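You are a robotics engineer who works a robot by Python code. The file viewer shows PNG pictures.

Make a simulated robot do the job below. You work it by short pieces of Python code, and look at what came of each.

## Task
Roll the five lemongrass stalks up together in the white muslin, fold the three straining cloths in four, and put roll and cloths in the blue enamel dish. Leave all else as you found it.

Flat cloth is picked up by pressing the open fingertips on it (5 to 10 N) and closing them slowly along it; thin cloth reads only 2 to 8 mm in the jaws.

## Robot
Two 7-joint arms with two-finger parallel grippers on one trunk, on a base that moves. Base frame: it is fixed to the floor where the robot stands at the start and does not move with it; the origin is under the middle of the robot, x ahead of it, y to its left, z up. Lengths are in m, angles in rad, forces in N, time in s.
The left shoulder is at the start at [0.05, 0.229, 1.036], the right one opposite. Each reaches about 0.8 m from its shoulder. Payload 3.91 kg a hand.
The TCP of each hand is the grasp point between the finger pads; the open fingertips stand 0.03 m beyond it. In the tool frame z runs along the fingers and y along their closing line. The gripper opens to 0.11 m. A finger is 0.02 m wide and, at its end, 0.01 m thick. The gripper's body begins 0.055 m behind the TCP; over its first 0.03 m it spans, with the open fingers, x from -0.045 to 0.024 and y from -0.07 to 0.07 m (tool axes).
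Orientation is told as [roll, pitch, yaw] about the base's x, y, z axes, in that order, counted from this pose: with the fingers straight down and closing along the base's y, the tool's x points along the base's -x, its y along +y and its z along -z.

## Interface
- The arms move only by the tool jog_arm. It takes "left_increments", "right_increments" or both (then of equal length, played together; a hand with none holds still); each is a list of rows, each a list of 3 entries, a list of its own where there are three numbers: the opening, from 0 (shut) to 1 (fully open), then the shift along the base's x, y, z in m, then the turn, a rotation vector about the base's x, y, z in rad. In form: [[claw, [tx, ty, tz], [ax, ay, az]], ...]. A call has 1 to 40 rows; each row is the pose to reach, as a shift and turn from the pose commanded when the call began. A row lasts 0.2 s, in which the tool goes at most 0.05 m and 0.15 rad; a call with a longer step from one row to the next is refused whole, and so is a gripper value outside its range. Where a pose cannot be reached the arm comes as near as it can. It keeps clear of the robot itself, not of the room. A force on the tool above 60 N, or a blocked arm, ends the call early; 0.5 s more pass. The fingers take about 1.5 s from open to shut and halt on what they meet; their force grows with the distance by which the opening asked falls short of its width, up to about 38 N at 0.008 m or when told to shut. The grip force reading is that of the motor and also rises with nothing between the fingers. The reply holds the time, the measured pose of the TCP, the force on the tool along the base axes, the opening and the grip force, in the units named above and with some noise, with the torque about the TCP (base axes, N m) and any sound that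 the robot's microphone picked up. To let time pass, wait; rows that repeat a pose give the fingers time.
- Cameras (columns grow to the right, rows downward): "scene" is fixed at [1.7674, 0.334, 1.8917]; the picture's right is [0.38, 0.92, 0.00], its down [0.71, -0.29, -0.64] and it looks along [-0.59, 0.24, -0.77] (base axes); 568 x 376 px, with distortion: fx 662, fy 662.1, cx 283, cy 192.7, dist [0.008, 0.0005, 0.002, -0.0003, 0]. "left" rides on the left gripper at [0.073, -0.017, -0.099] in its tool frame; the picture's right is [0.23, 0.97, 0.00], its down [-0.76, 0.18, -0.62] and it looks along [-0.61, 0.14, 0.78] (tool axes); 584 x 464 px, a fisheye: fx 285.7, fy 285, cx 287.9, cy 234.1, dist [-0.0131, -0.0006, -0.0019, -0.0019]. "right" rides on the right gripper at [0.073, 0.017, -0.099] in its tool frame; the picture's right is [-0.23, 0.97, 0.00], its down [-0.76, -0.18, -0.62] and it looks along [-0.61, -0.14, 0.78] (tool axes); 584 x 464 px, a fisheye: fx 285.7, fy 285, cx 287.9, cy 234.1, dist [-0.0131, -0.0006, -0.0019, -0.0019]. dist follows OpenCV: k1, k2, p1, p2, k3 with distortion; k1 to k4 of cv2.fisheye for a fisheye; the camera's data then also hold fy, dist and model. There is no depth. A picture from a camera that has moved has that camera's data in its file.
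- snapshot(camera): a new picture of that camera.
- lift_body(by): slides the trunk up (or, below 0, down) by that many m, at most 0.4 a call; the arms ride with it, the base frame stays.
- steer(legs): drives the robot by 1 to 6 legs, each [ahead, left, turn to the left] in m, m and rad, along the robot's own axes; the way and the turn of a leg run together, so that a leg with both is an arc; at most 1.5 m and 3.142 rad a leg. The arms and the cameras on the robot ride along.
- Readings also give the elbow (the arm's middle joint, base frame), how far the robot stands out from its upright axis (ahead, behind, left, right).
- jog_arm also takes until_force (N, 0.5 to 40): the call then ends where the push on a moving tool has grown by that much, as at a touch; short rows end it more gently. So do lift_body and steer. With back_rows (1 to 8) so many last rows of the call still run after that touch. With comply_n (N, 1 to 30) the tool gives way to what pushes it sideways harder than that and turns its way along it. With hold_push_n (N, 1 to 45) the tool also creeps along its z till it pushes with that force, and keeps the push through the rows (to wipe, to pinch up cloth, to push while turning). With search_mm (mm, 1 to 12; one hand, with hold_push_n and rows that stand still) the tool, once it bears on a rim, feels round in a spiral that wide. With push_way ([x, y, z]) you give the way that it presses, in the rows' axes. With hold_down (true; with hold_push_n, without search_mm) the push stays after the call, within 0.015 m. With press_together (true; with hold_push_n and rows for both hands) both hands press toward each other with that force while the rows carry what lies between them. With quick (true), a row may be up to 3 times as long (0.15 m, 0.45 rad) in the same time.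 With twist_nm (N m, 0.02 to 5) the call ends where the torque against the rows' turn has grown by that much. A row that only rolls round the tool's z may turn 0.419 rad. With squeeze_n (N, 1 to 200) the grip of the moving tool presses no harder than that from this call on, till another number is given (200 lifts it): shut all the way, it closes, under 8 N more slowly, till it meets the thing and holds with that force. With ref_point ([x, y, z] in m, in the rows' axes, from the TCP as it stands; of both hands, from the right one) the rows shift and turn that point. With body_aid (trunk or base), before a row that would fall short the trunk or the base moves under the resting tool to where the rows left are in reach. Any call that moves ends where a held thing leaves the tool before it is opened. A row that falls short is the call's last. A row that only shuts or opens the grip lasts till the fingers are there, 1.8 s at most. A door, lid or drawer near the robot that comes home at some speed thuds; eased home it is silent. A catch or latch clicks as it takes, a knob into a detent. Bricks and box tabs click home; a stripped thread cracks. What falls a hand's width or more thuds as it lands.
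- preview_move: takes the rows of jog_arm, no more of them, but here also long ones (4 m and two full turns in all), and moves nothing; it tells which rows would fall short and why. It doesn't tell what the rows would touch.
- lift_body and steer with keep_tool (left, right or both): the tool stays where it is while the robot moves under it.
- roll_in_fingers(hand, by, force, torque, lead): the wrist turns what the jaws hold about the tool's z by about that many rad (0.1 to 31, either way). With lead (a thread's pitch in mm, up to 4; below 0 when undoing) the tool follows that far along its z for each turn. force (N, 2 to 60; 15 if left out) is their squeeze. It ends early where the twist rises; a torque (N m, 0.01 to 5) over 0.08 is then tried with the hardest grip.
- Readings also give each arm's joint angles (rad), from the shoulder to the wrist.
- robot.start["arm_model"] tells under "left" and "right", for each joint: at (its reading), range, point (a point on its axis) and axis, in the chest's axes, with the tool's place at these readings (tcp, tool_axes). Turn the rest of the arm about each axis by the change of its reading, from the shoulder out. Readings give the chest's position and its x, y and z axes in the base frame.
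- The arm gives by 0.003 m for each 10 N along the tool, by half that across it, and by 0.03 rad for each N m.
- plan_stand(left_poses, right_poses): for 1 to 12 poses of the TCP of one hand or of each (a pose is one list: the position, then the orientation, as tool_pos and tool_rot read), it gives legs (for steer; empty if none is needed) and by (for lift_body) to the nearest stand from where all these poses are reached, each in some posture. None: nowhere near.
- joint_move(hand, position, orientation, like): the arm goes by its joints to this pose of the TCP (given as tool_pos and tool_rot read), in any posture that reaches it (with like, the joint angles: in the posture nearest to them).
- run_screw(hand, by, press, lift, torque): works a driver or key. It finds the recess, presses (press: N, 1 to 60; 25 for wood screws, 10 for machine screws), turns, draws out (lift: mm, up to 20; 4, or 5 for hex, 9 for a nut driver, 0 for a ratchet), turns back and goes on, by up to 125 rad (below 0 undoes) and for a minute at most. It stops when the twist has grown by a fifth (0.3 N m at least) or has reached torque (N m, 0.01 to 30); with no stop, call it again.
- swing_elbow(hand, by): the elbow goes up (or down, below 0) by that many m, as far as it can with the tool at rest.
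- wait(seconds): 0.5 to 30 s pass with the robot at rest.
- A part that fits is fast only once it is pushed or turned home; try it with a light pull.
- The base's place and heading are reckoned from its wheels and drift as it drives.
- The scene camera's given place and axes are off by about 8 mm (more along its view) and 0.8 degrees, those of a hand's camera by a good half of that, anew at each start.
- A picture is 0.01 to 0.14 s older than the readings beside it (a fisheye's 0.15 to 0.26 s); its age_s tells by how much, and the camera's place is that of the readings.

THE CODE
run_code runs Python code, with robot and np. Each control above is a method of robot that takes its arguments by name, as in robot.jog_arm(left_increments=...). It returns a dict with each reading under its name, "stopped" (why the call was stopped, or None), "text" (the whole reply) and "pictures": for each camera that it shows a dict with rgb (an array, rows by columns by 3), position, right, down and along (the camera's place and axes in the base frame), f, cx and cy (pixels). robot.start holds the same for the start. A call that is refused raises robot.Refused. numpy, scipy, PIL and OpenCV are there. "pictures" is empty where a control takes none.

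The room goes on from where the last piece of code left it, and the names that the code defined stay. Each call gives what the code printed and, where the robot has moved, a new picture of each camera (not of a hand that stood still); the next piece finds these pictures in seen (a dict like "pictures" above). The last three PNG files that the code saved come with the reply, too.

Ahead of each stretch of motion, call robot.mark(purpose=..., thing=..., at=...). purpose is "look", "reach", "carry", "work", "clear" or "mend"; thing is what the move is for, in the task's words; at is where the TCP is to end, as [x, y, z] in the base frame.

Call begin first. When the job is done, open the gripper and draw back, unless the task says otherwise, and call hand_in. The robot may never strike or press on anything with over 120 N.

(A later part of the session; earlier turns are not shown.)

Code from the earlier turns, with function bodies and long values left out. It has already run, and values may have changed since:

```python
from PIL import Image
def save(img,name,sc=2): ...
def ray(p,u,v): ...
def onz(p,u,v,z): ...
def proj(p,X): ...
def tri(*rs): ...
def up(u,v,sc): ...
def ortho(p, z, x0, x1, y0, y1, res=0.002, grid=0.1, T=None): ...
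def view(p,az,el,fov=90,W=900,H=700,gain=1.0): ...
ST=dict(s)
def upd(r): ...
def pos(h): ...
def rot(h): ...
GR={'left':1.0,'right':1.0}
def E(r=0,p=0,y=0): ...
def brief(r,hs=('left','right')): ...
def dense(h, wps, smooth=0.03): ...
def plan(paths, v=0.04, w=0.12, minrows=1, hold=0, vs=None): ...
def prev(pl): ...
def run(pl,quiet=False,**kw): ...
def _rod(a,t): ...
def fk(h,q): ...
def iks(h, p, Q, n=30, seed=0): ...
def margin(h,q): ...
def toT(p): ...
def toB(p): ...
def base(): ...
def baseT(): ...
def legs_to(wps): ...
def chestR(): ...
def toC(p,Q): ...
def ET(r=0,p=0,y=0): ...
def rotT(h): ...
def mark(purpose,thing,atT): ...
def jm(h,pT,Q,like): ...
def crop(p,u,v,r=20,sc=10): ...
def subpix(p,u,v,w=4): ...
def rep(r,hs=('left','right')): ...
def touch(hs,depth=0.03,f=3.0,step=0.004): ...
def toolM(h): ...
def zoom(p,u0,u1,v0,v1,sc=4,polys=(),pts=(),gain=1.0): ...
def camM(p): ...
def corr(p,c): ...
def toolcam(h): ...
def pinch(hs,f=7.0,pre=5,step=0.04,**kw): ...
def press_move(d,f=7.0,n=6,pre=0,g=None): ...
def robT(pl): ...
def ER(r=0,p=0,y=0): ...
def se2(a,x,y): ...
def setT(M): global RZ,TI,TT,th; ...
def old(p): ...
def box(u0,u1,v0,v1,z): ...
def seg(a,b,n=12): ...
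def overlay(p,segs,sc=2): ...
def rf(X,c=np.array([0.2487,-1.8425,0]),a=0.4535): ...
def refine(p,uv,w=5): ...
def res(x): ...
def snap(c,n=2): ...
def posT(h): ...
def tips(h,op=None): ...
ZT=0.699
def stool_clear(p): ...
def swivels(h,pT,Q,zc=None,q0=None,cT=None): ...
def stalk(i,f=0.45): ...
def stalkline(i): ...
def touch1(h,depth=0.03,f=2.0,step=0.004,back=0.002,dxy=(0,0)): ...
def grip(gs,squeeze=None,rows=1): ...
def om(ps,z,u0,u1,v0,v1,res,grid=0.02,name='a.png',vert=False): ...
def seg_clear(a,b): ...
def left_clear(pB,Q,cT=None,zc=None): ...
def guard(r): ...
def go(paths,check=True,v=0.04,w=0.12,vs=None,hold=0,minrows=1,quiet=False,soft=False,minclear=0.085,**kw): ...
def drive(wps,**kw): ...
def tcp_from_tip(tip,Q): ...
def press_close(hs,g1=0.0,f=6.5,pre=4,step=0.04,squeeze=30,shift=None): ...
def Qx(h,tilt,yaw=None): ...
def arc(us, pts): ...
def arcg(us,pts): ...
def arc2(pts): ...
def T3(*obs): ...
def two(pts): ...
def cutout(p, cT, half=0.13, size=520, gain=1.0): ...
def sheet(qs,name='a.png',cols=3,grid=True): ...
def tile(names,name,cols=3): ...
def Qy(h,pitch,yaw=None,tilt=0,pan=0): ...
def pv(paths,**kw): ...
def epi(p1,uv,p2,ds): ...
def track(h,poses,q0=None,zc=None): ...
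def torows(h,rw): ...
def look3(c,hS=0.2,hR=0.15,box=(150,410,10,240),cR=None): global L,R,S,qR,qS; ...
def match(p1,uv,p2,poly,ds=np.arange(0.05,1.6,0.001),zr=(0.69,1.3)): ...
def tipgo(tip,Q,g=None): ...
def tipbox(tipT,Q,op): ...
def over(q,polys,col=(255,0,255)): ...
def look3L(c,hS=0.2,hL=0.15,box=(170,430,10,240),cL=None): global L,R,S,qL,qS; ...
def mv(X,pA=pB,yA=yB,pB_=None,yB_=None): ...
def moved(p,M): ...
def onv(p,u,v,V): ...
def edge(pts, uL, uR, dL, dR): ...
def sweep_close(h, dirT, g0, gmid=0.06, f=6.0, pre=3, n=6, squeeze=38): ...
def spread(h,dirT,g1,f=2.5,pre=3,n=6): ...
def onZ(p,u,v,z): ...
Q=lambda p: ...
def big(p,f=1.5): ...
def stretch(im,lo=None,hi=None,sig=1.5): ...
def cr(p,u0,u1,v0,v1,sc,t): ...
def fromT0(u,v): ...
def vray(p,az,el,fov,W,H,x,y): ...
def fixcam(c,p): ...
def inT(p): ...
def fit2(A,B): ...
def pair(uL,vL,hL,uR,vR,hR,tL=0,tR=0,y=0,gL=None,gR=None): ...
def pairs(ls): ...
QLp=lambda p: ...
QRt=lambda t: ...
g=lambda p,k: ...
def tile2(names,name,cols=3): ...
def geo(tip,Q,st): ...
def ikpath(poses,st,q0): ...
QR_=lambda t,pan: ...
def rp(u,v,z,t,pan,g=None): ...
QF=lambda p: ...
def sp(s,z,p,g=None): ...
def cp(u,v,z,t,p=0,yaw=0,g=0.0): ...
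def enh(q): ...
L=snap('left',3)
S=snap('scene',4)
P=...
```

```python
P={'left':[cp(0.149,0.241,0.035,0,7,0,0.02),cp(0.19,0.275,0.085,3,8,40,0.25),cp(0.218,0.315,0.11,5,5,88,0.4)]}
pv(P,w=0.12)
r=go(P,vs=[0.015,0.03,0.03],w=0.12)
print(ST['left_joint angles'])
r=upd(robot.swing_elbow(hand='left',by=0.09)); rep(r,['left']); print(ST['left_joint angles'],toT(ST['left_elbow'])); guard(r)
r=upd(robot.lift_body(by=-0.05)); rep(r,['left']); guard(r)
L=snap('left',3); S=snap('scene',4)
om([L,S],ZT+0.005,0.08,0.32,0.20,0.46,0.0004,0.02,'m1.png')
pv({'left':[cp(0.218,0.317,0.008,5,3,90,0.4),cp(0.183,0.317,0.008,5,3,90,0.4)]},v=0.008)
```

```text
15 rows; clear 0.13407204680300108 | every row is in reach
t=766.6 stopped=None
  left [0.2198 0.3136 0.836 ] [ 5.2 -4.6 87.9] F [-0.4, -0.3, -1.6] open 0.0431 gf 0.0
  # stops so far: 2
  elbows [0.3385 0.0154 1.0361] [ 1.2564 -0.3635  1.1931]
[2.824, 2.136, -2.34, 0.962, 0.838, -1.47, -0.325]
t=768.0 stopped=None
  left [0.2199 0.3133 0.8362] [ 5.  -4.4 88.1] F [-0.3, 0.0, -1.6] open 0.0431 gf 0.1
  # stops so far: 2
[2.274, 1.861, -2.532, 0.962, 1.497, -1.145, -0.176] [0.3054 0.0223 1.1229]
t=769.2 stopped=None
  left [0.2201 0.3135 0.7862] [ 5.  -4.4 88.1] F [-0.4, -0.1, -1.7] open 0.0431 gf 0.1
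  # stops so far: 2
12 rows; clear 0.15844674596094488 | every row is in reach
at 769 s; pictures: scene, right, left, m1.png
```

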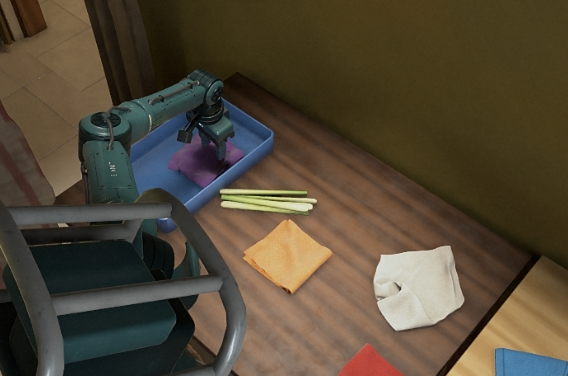

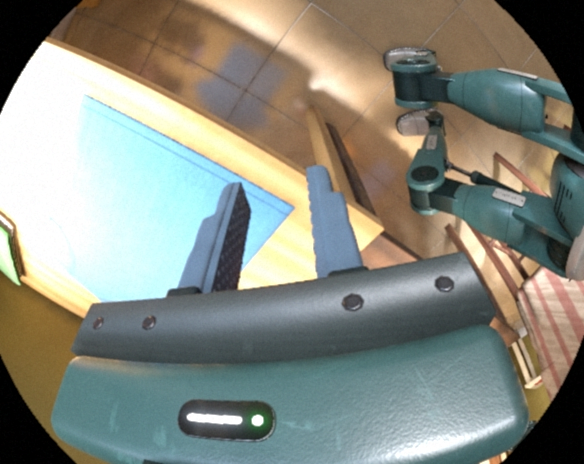

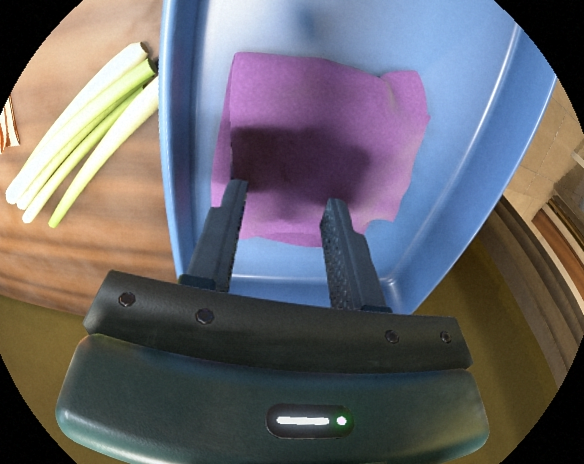

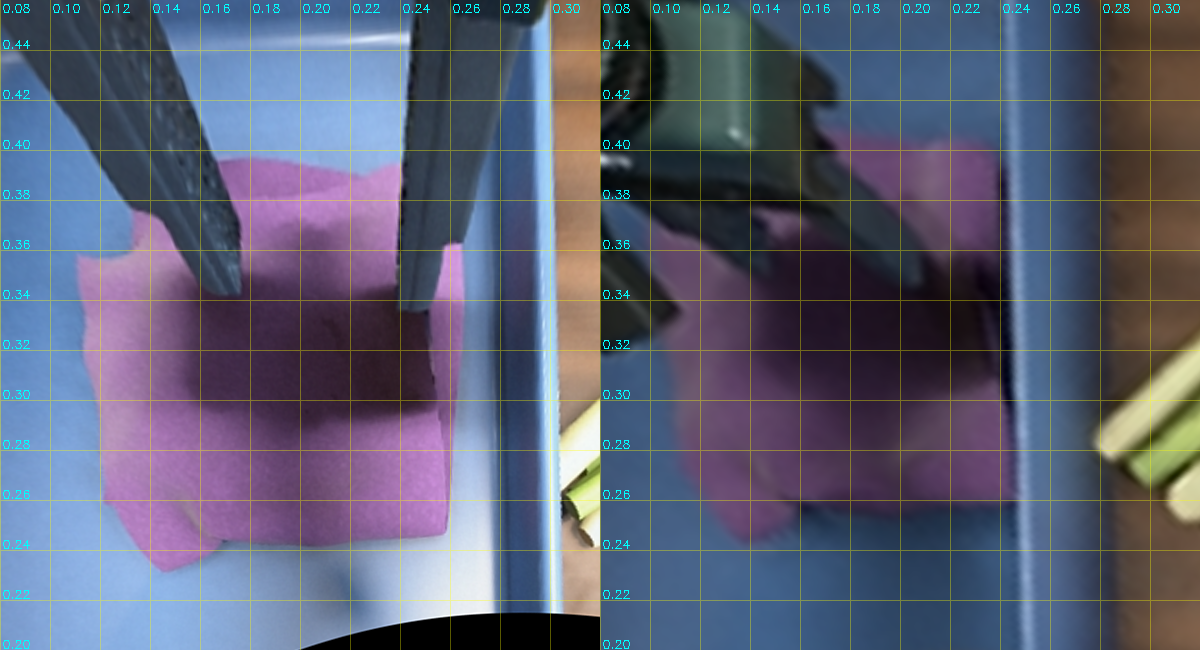

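```python
r=go({'left':[cp(0.208,0.317,0.03,4,1,90,0.4),cp(0.208,0.317,0.013,4,0,90,0.4)]},vs=[0.02,0.01])
r=press_move({'left':(-0.028,0.0)},f=3.0,n=5,pre=3)
zc=posT('left')[2]
r=go({'left':[cp(0.181,0.317,0.028,4,1,90,0.4),cp(0.215,0.318,0.034,4,5,90,0.42)]},v=0.015,hold=1)
L=snap('left',3); S=snap('scene',4)
om([L,S],ZT+0.005,0.06,0.30,0.20,0.46,0.0004,0.02,'m1.png')
```

```text
t=770.8 stopped=None
  left [0.2078 0.3139 0.7419] [ 0.2 -4.3 89.7] F [-0.6, -0.3, -1.3] open 0.0431 gf 0.0
  # stops so far: 2
  elbows [0.3474 0.0414 0.9972] [ 1.2564 -0.3635  1.141 ]
t=771.6 stopped=None
  left [0.2085 0.3131 0.7384] [ 0.2 -4.3 89.8] F [-0.6, -0.4, -1.2] open 0.0431 gf 0.1
  # left hand out of reach, approached as far as the arm can: row 3 (row 3: joint 1, 3 at its end (1 is at the shoulder); short by 0.0 m and 0.0 rad)
  # stops so far: 2
NOT RUN: left hand would fall short: row 2, 3 (row 2: joint 1, 3 at its end (1 is at the shoulder); short by 0.014 m and 0.0 rad; another posture of the arm reaches the last pose; with body_aid the robot looks for a place from which the rows are in reach)
Traceback (most recent call last):
  File "code272", line 4, in <module>
    r=go({'left':[cp(0.181,0.317,0.028,4,1,90,0.4),cp(0.215,0.318,0.034,4,5,90,0.42)]},v=0.015,hold=1)
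  File "code56", line 32, in go
    print('NOT RUN:',t); raise RuntimeError('preview')
                         ^^^^^^^^^^^^^^^^^^^^^^^^^^^^^
RuntimeError: preview
at 772 s; pictures: scene, left
```

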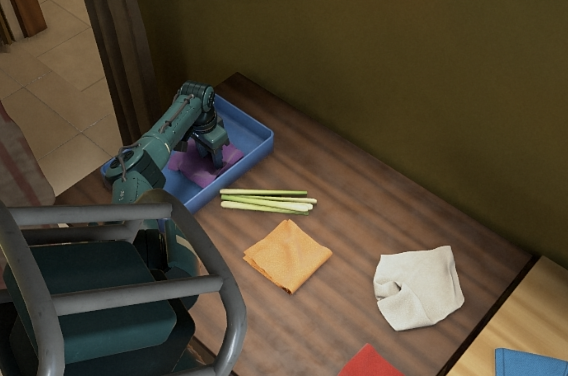

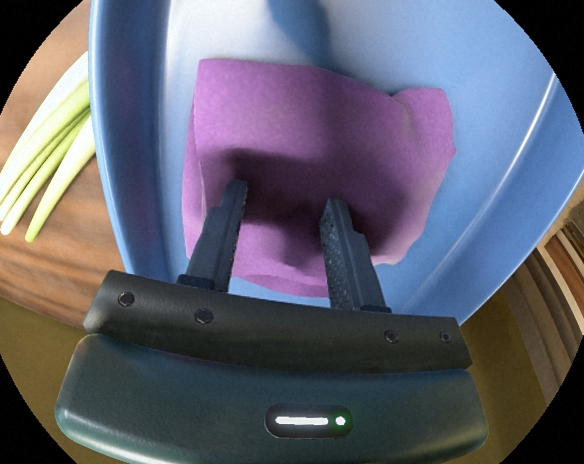

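```python
print(ST['left_joint angles'])
P={'left':[cp(0.208,0.3155,0.0095,4,1.5,90,0.4),cp(0.180,0.3155,0.0115,4,9,90,0.4)]}
pv(P,vs=[0.002,0.006],w=0.03)
r=go(P,vs=[0.002,0.006],w=0.012,hold_push_n=3.0,soft=True)
print(r['text'][-300:])
L=snap('left',3); S=snap('scene',4)
om([L,S],ZT+0.005,0.06,0.30,0.20,0.46,0.0004,0.02,'m1.png')
```

```text
[2.964, 2.077, -2.559, 0.641, 1.011, -1.312, -0.449]
7 rows; clear 0.19118055128927225 | every row is in reach
t=772.7 stopped=None
  left [0.2089 0.3125 0.7362] [ 1.1 -4.  90. ] F [-0.3, -0.1, 0.6] open 0.0431 gf 0.2
  # left hand out of reach, approached as far as the arm can: row 3 (row 3: joint 1, 3 at its end (1 is at the shoulder); short by 0.001 m and 0.0 rad)
  # stops so far: 2
  elbows [0.349  0.0403 0.9939] [ 1.2564 -0.3635  1.141 ]
urn about the tool's z of: [2.443, -3.316]
trunk travel left (down, up): [-0.357, 0.146]
robot x, y, heading: [1.1299, 0.197, 1.569]
stands out: [0.48, 0.3, 0.84, 0.53]
chest position: [1.1305, 0.2009, 1.1367]
chest axes: [[0.005, 1.0, 0.0], [-1.0, 0.005, 0.0003], [0.0003, 0.0, 1.0]]
stops so far: 2
at 773 s; pictures: scene, m1.png
```

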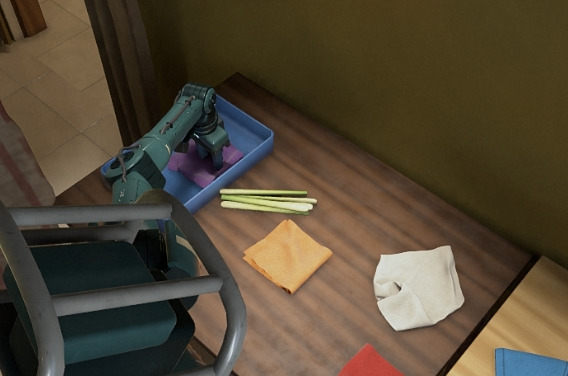

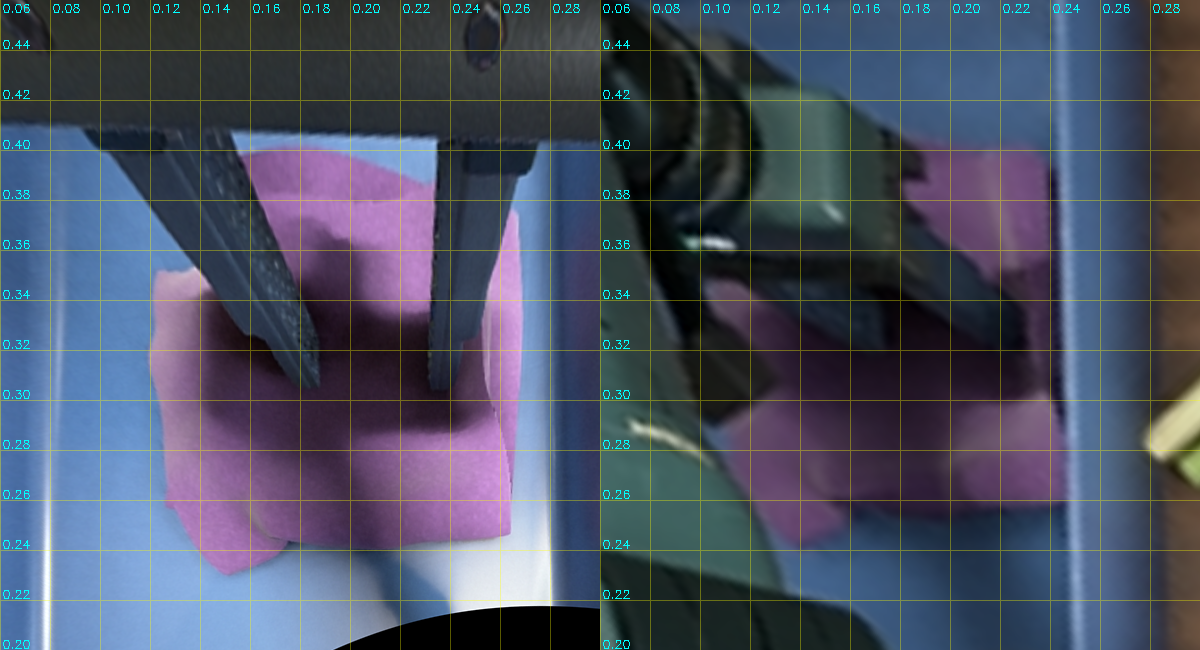

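```python
P={'left':[cp(0.181,0.3145,0.0108,4,9,90,0.4)]}
r=go(P,v=0.006,w=0.03,soft=True)
r=go({'left':[cp(0.183,0.3145,0.030,4,9,90,0.4),cp(0.218,0.317,0.036,4,7,90,0.42)]},v=0.015,hold=1)
L=snap('left',3); S=snap('scene',4)
om([L,S],ZT+0.005,0.06,0.30,0.20,0.46,0.0004,0.02,'m1.png')
```

```text
t=774.1 stopped=None
  left [0.1855 0.3131 0.7397] [ 9.1 -3.9 89.9] F [0.2, 0.3, 1.8] open 0.0431 gf 0.1
  # stops so far: 2
  elbows [0.3471 0.0391 0.9941] [ 1.2564 -0.3635  1.141 ]
t=775.5 stopped=None
  left [0.2209 0.315  0.7626] [ 7.4 -4.  90. ] F [-0.3, -0.3, -1.7] open 0.0459 gf 0.0
  # stops so far: 2
  elbows [0.3374 0.019  0.99  ] [ 1.2564 -0.3635  1.141 ]
at 776 s; pictures: scene, left, m1.png
```

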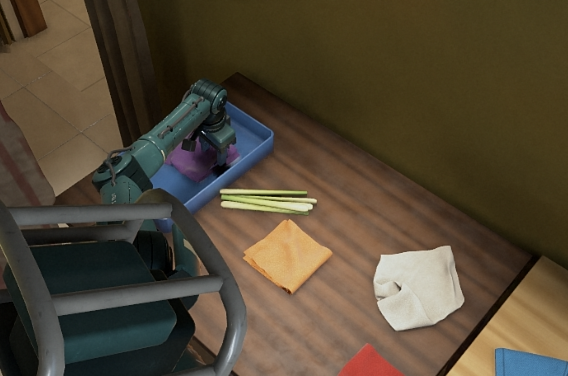

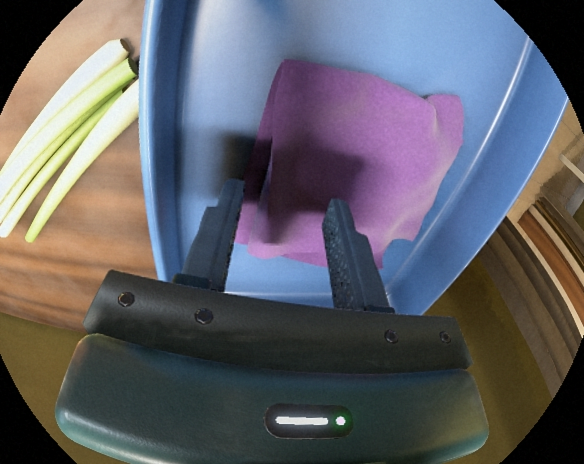

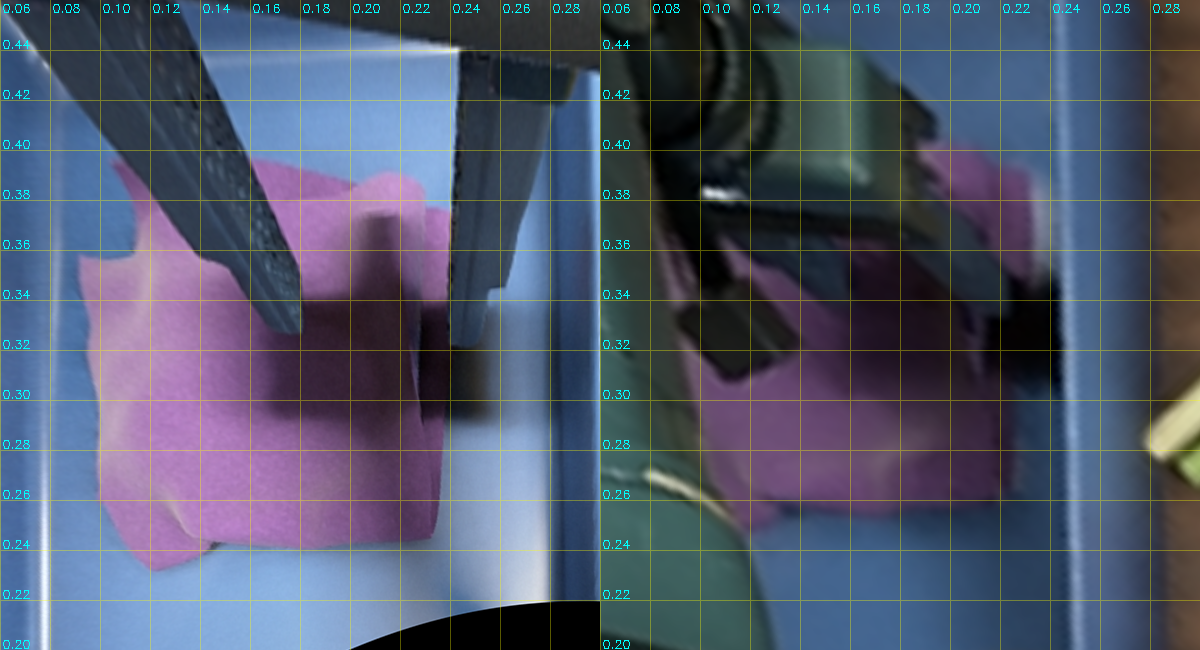

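```python
mark('mend','straining cloth (purple): take it by the first fold',(0.20,0.313,0.737))
r=go({'left':[cp(0.2185,0.314,0.0095,3,7,90,0.42)]},v=0.012)
r=sweep_close('left',(-1,0),0.42,pre=3,n=7)
L=snap('left',3); S=snap('scene',4)
Image.fromarray(np.hstack([zoom(L,160,500,20,300,3,gain=1.3),zoom(S,130,270,70,210,6)])).save('m2.png')
```

```text
t=776.6 stopped=None
  left [0.2221 0.3131 0.7382] [ 6.6 -3.1 90. ] F [-0.4, -0.3, -1.6] open 0.0459 gf 0.1
  # stops so far: 2
  elbows [0.3457 0.0253 0.9839] [ 1.2564 -0.3635  1.141 ]
t=778.8 stopped=None
  left [0.2048 0.313  0.7338] [ 6.6 -3.  89.8] F [0.5, 0.3, 3.2] open 0.0118 gf 3.2
  # left hand out of reach, approached as far as the arm can: row 9 (row 9: joint 1, 3 at its end (1 is at the shoulder); short by 0.0 m and 0.0 rad)
  # stops so far: 2
at 779 s; pictures: scene, left, m2.png
```

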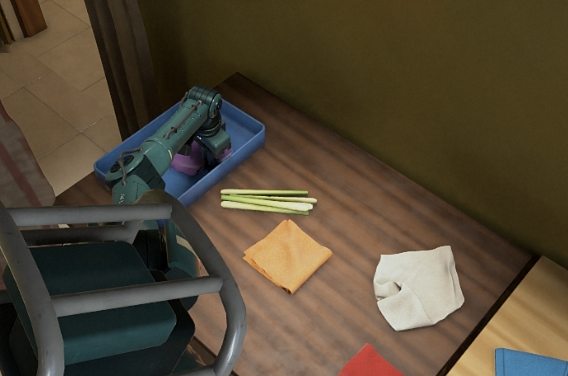

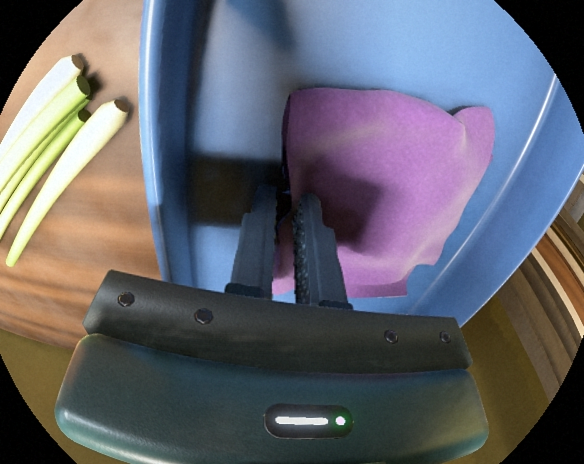

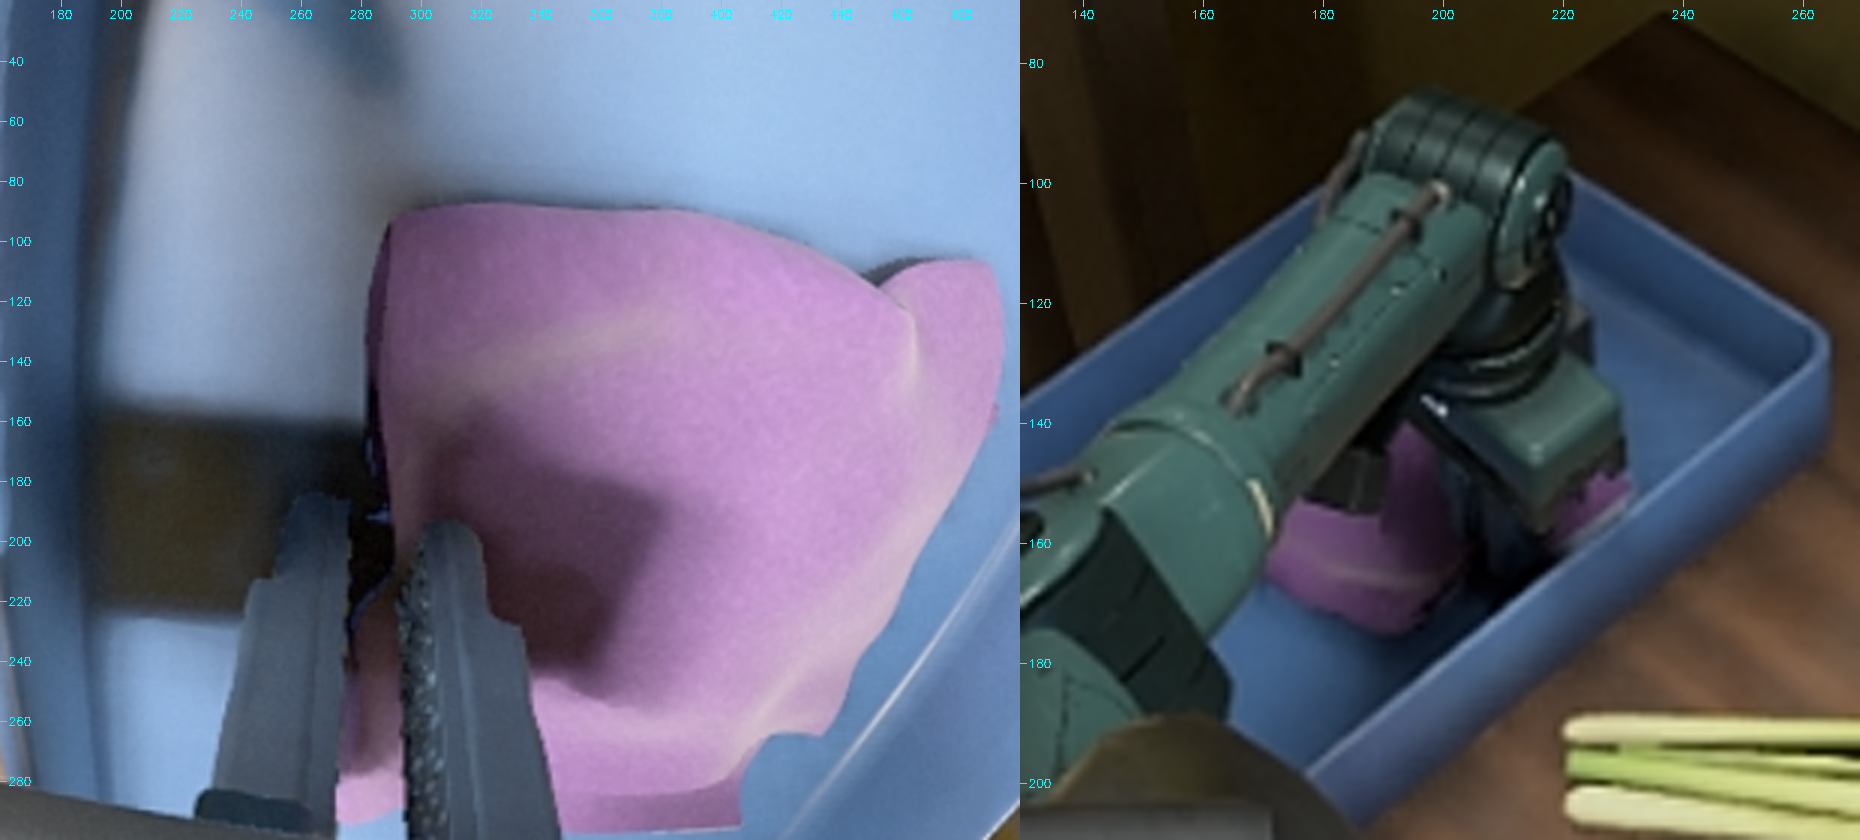

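```python
GR['left']=0.107
r=grip({'left':0.0},squeeze=38)
L=snap('left',3)
a=zoom(L,200,420,70,300,4,gain=1.8)
r=go({'left':[cp(0.199,0.314,0.022,4,8,90,0.0),cp(0.19,0.314,0.04,4,9,90,0.0)]},v=0.01,hold=1)
L=snap('left',3); S=snap('scene',4)
Image.fromarray(np.hstack([a,zoom(L,200,420,70,300,4,gain=1.8)])).save('m2.png')
om([S],ZT+0.057,-0.02,0.36,0.05,0.55,0.0007,0.02,'m1.png')
```

```text
t=783.9 stopped=None
  left [0.2048 0.3126 0.7342] [ 7.1 -3.1 90. ] F [-1.0, -0.8, 4.9] open 0.0028 gf 5.7
  # stops so far: 2
t=785.5 stopped=None
  left [0.1945 0.3123 0.7645] [ 8.4 -3.7 90.1] F [-0.2, -0.1, -1.9] open 0.0028 gf 6.3
  # stops so far: 2
  elbows [0.3377 0.0262 0.9968] [ 1.2564 -0.3635  1.141 ]
at 785 s; pictures: scene, left, m2.png, m1.png
```

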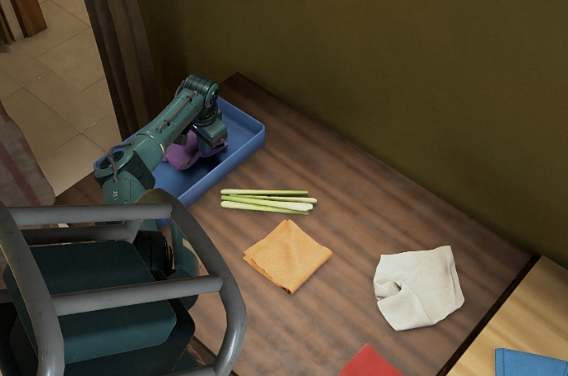

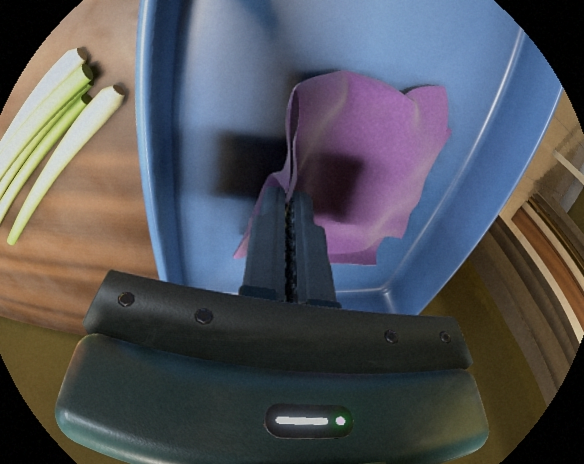

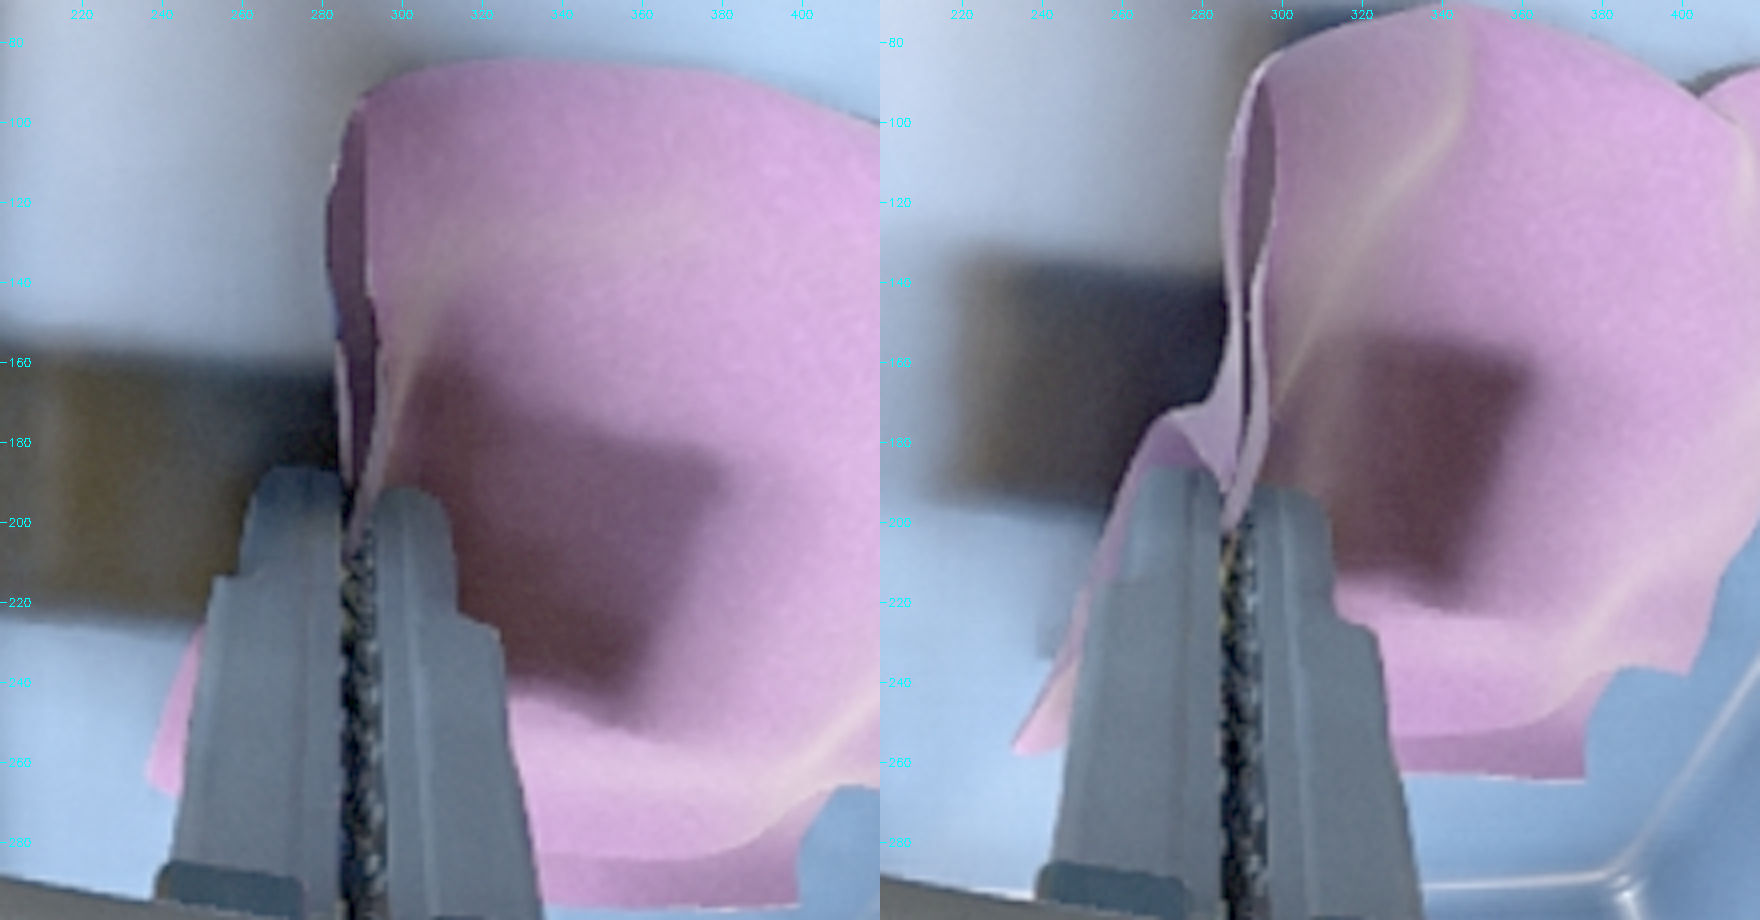

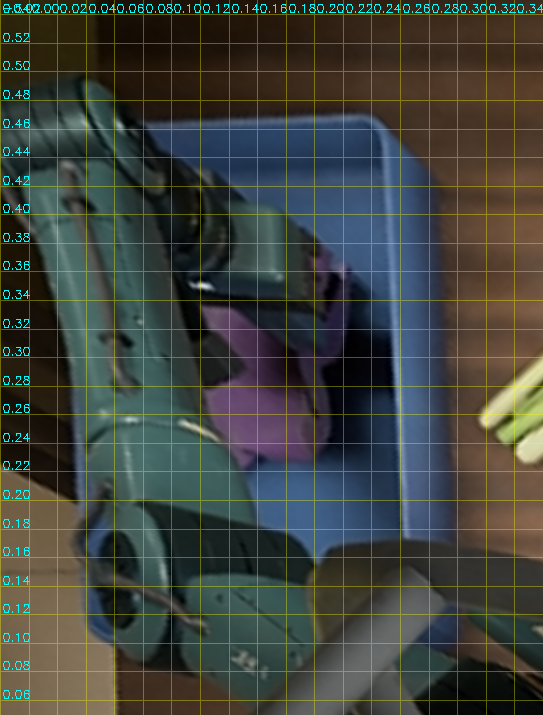

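```python
La_=L
r=go({'left':[cp(0.178,0.314,0.066,4,10,90,0.0)]},v=0.01,hold=1)
L=snap('left',3); S=snap('scene',4)
Image.fromarray(np.hstack([zoom(La_,200,420,70,300,4,gain=1.5),zoom(L,200,420,70,300,4,gain=1.5)])).save('m2.png')
Image.fromarray(zoom(S,150,260,100,200,9,gain=1.5)).save('m1.png')
```

```text
t=786.9 stopped=None
  left [0.1834 0.3118 0.7941] [10.2 -4.1 90. ] F [-0.4, 0.1, -1.8] open 0.0028 gf 5.6
  # stops so far: 2
  elbows [0.3287 0.0204 1.0079] [ 1.2564 -0.3635  1.141 ]
at 787 s; pictures: scene, left, m2.png, m1.png
```

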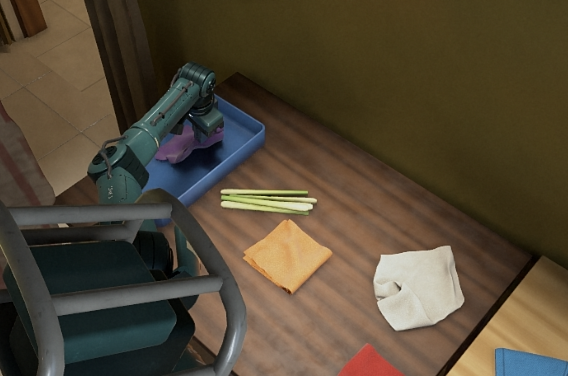

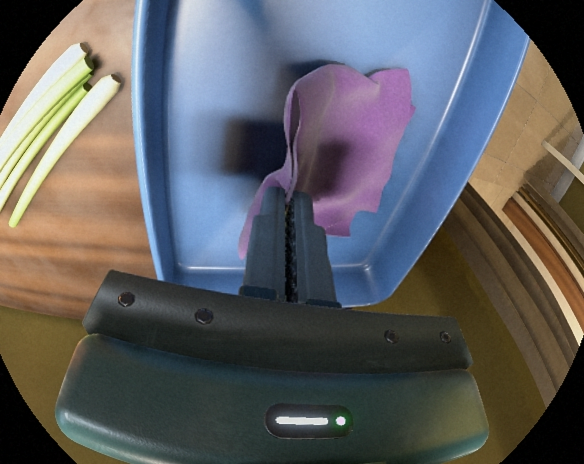

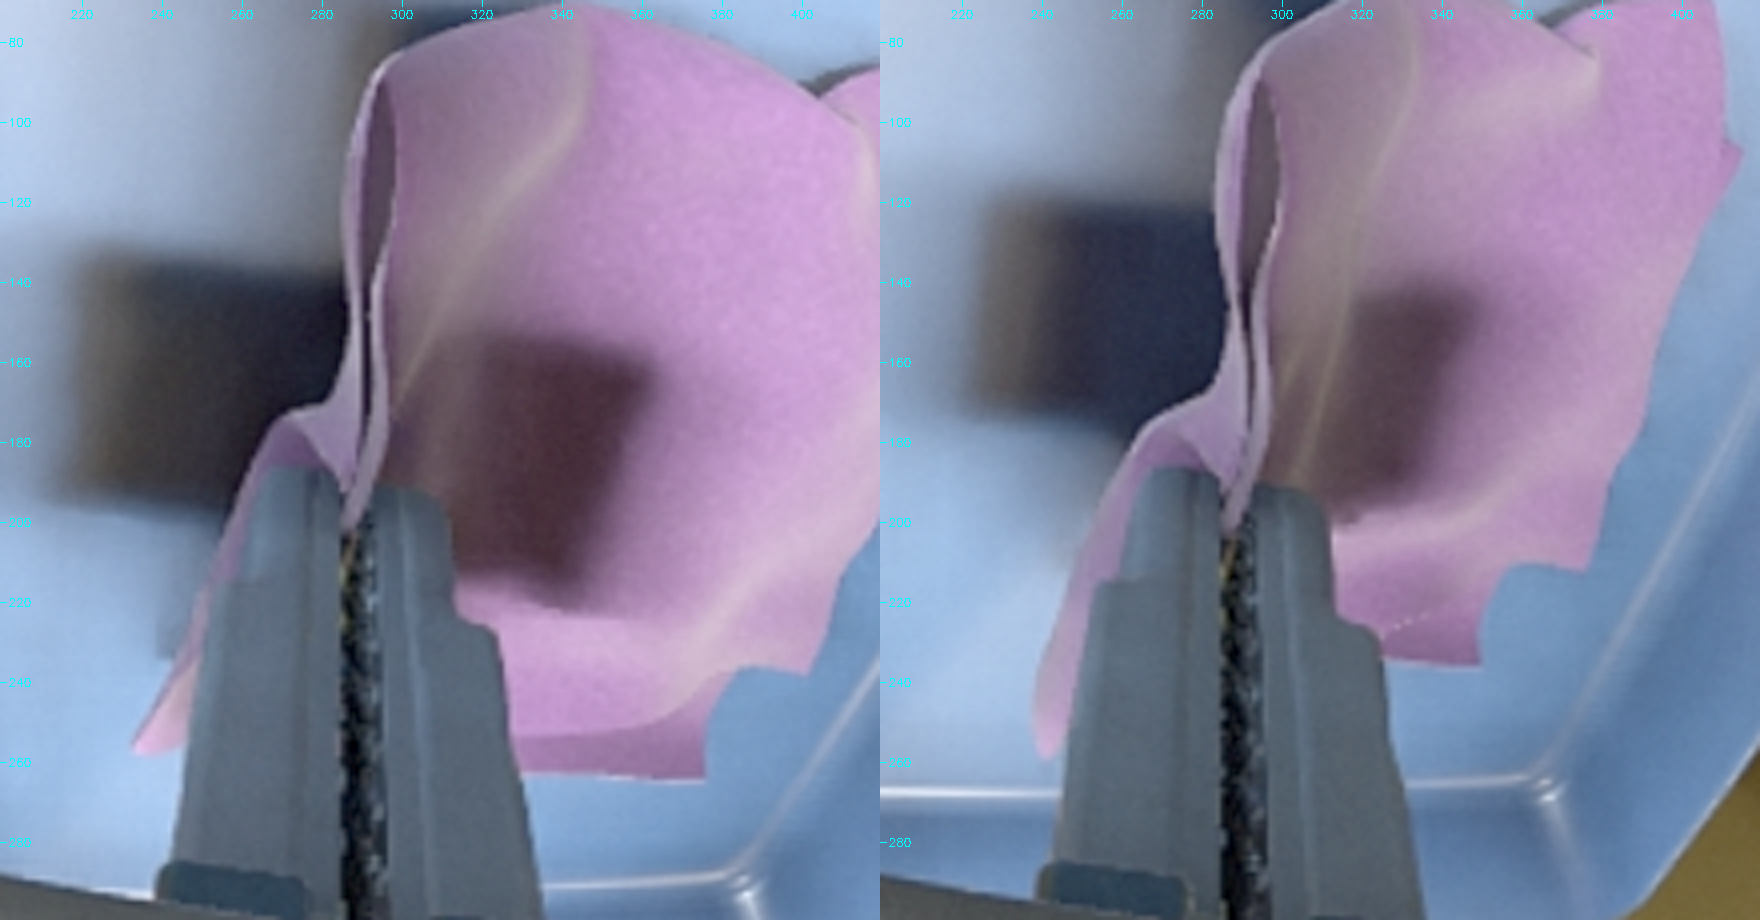

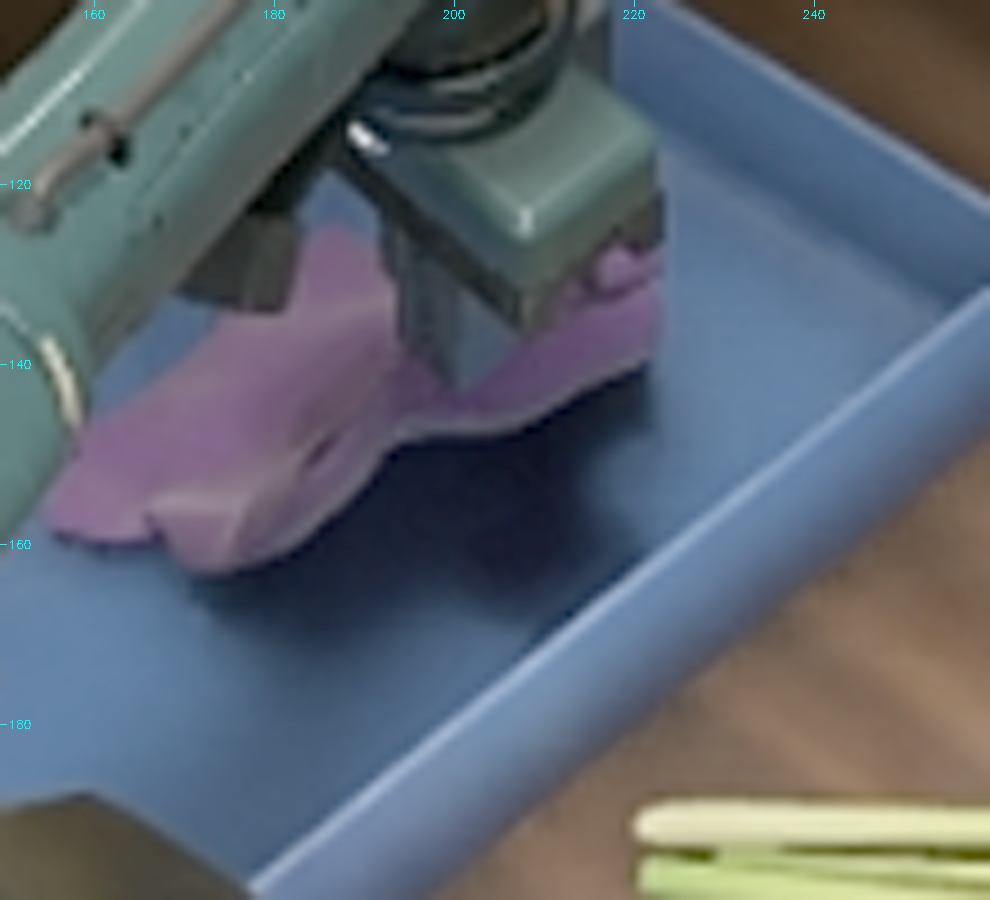

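```python
PA={'left':[cp(0.14,0.33,0.13,8,16,90),cp(0.15,0.38,0.19,18,16,50),cp(0.182,0.44,0.19,28,12,0),cp(0.182,0.44,0.16,28,12,0),cp(0.182,0.39,0.112,27,11),cp(0.182,0.335,0.058,26,10),cp(0.182,0.305,0.02,22,9),cp(0.182,0.28,0.025,12,9)]}
pv(PA,v=0.025)
PB={'left':[cp(0.13,0.335,0.13,10,20,90),cp(0.085,0.375,0.18,18,30,90),cp(0.085,0.378,0.16,18,30,90),cp(0.135,0.378,0.112,18,24,90),cp(0.195,0.378,0.056,18,14,90),cp(0.222,0.378,0.02,18,5,90)]}
pv(PB,v=0.025)
print(ST['left_joint angles'])
```

```text
27 rows; clear 0.11204771277922257 | every row is in reach
16 rows; clear 0.15360023673317943 | every row is in reach
[2.754, 2.056, -2.384, 0.871, 0.88, -1.391, -0.3]
at 787 s; pictures: scene
```

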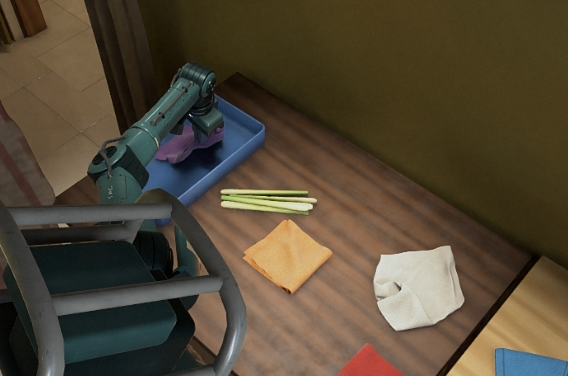

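```python
mark('mend','straining cloth (purple): hang it straight and lay it again',(0.182,0.30,0.747))
r=go({'left':PA['left'][:3]},v=0.025,hold=2)
L=snap('left',3); S=snap('scene',4)
Image.fromarray(np.hstack([zoom(L,120,460,20,300,3,gain=1.3),zoom(S,150,290,40,180,6)])).save('m2.png')
```

```text
t=790.8 stopped=None
  left [0.1878 0.4267 0.9158] [28.7 10.5  5.6] F [-0.2, 0.1, -1.9] open 0.0028 gf 5.2
  # stops so far: 2
  elbows [0.3198 0.0528 1.0899] [ 1.2564 -0.3635  1.141 ]
at 792 s; pictures: scene, left, m2.png
```

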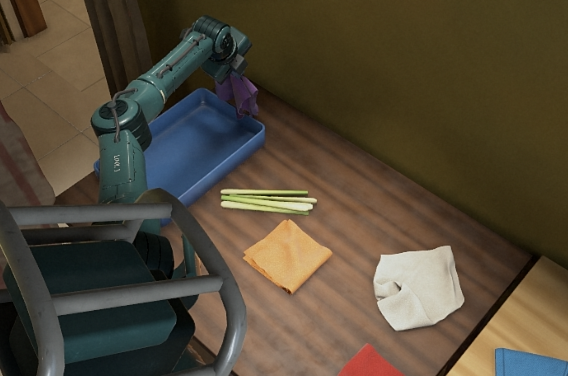

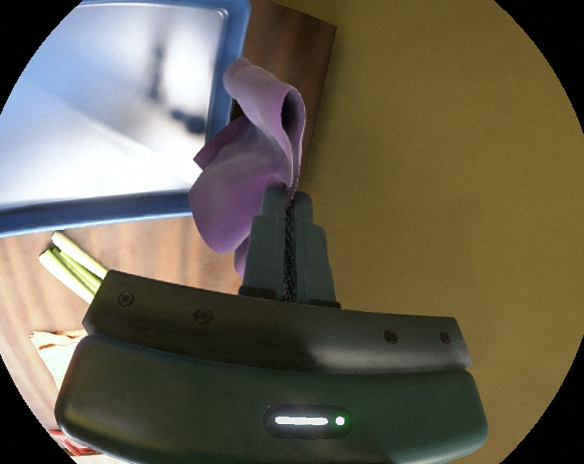

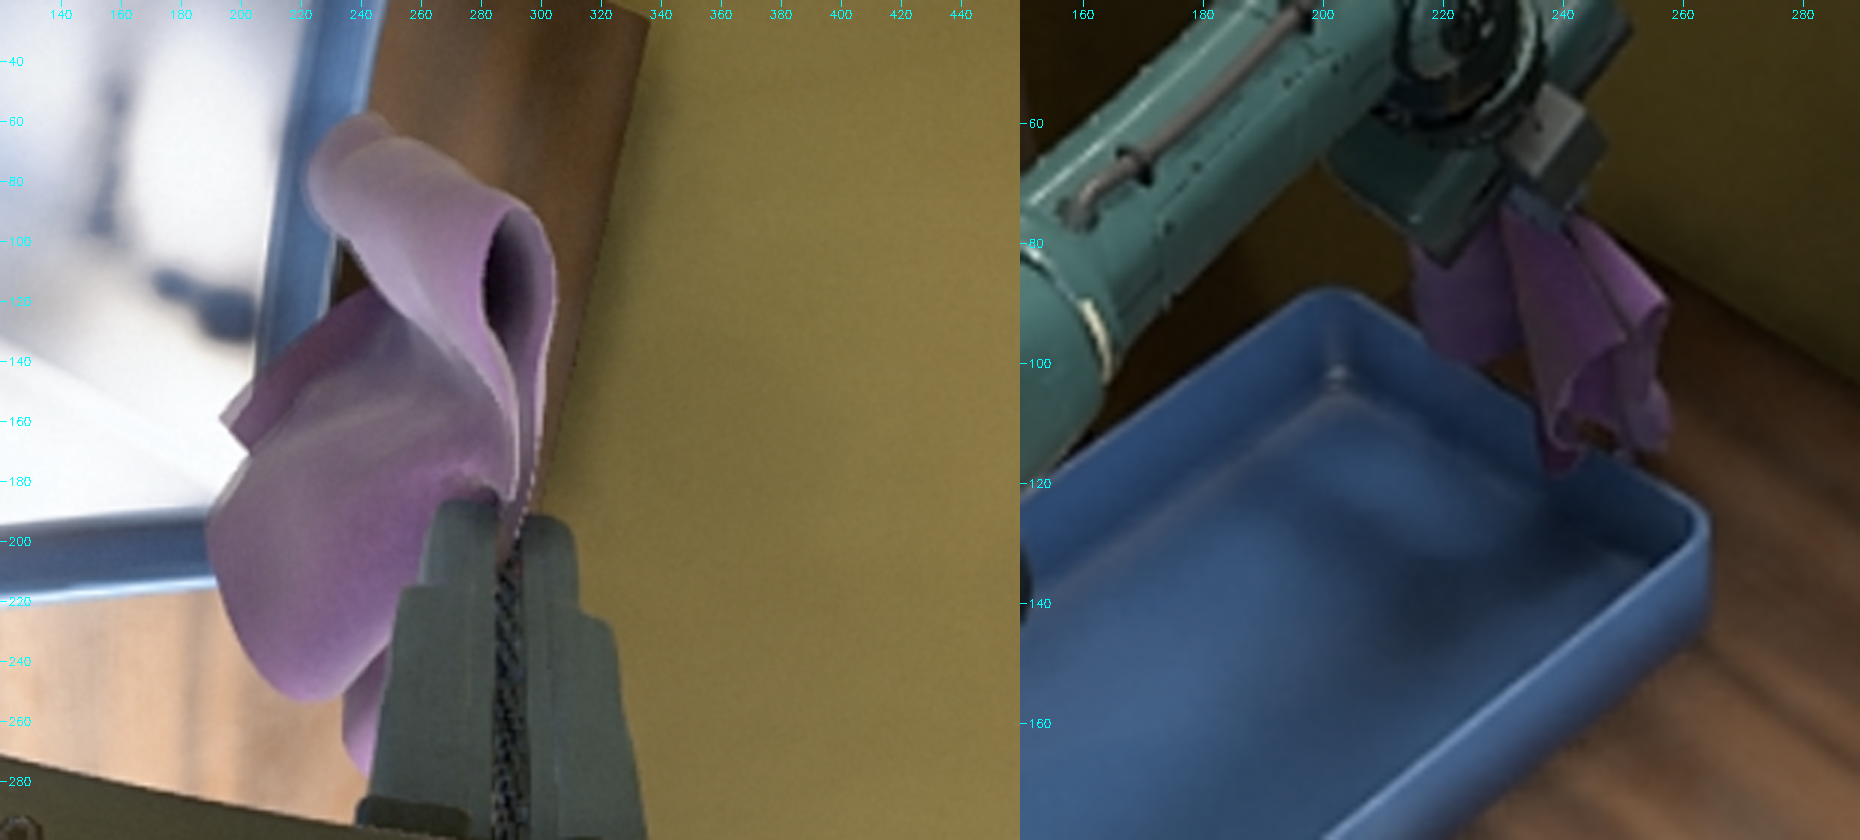

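```python
P={'left':[cp(0.182,0.455,0.168,29,12,0),cp(0.182,0.425,0.138,28,12,0),cp(0.182,0.375,0.094,27,11),cp(0.182,0.33,0.056,26,10)]}
r=go(P,v=0.018,w=0.1,hold=1)
L=snap('left',3); S=snap('scene',4)
Image.fromarray(np.hstack([zoom(L,120,460,20,300,3,gain=1.3),zoom(S,140,280,60,200,6)])).save('m2.png')
```

```text
t=794.5 stopped=None
  left [0.1876 0.3165 0.7805] [26.2  9.1  4.3] F [-0.4, 0.2, -1.7] open 0.0028 gf 5.2
  # stops so far: 2
  elbows [ 0.2836 -0.0199  1.096 ] [ 1.2564 -0.3635  1.141 ]
at 795 s; pictures: scene, left, m2.png
```

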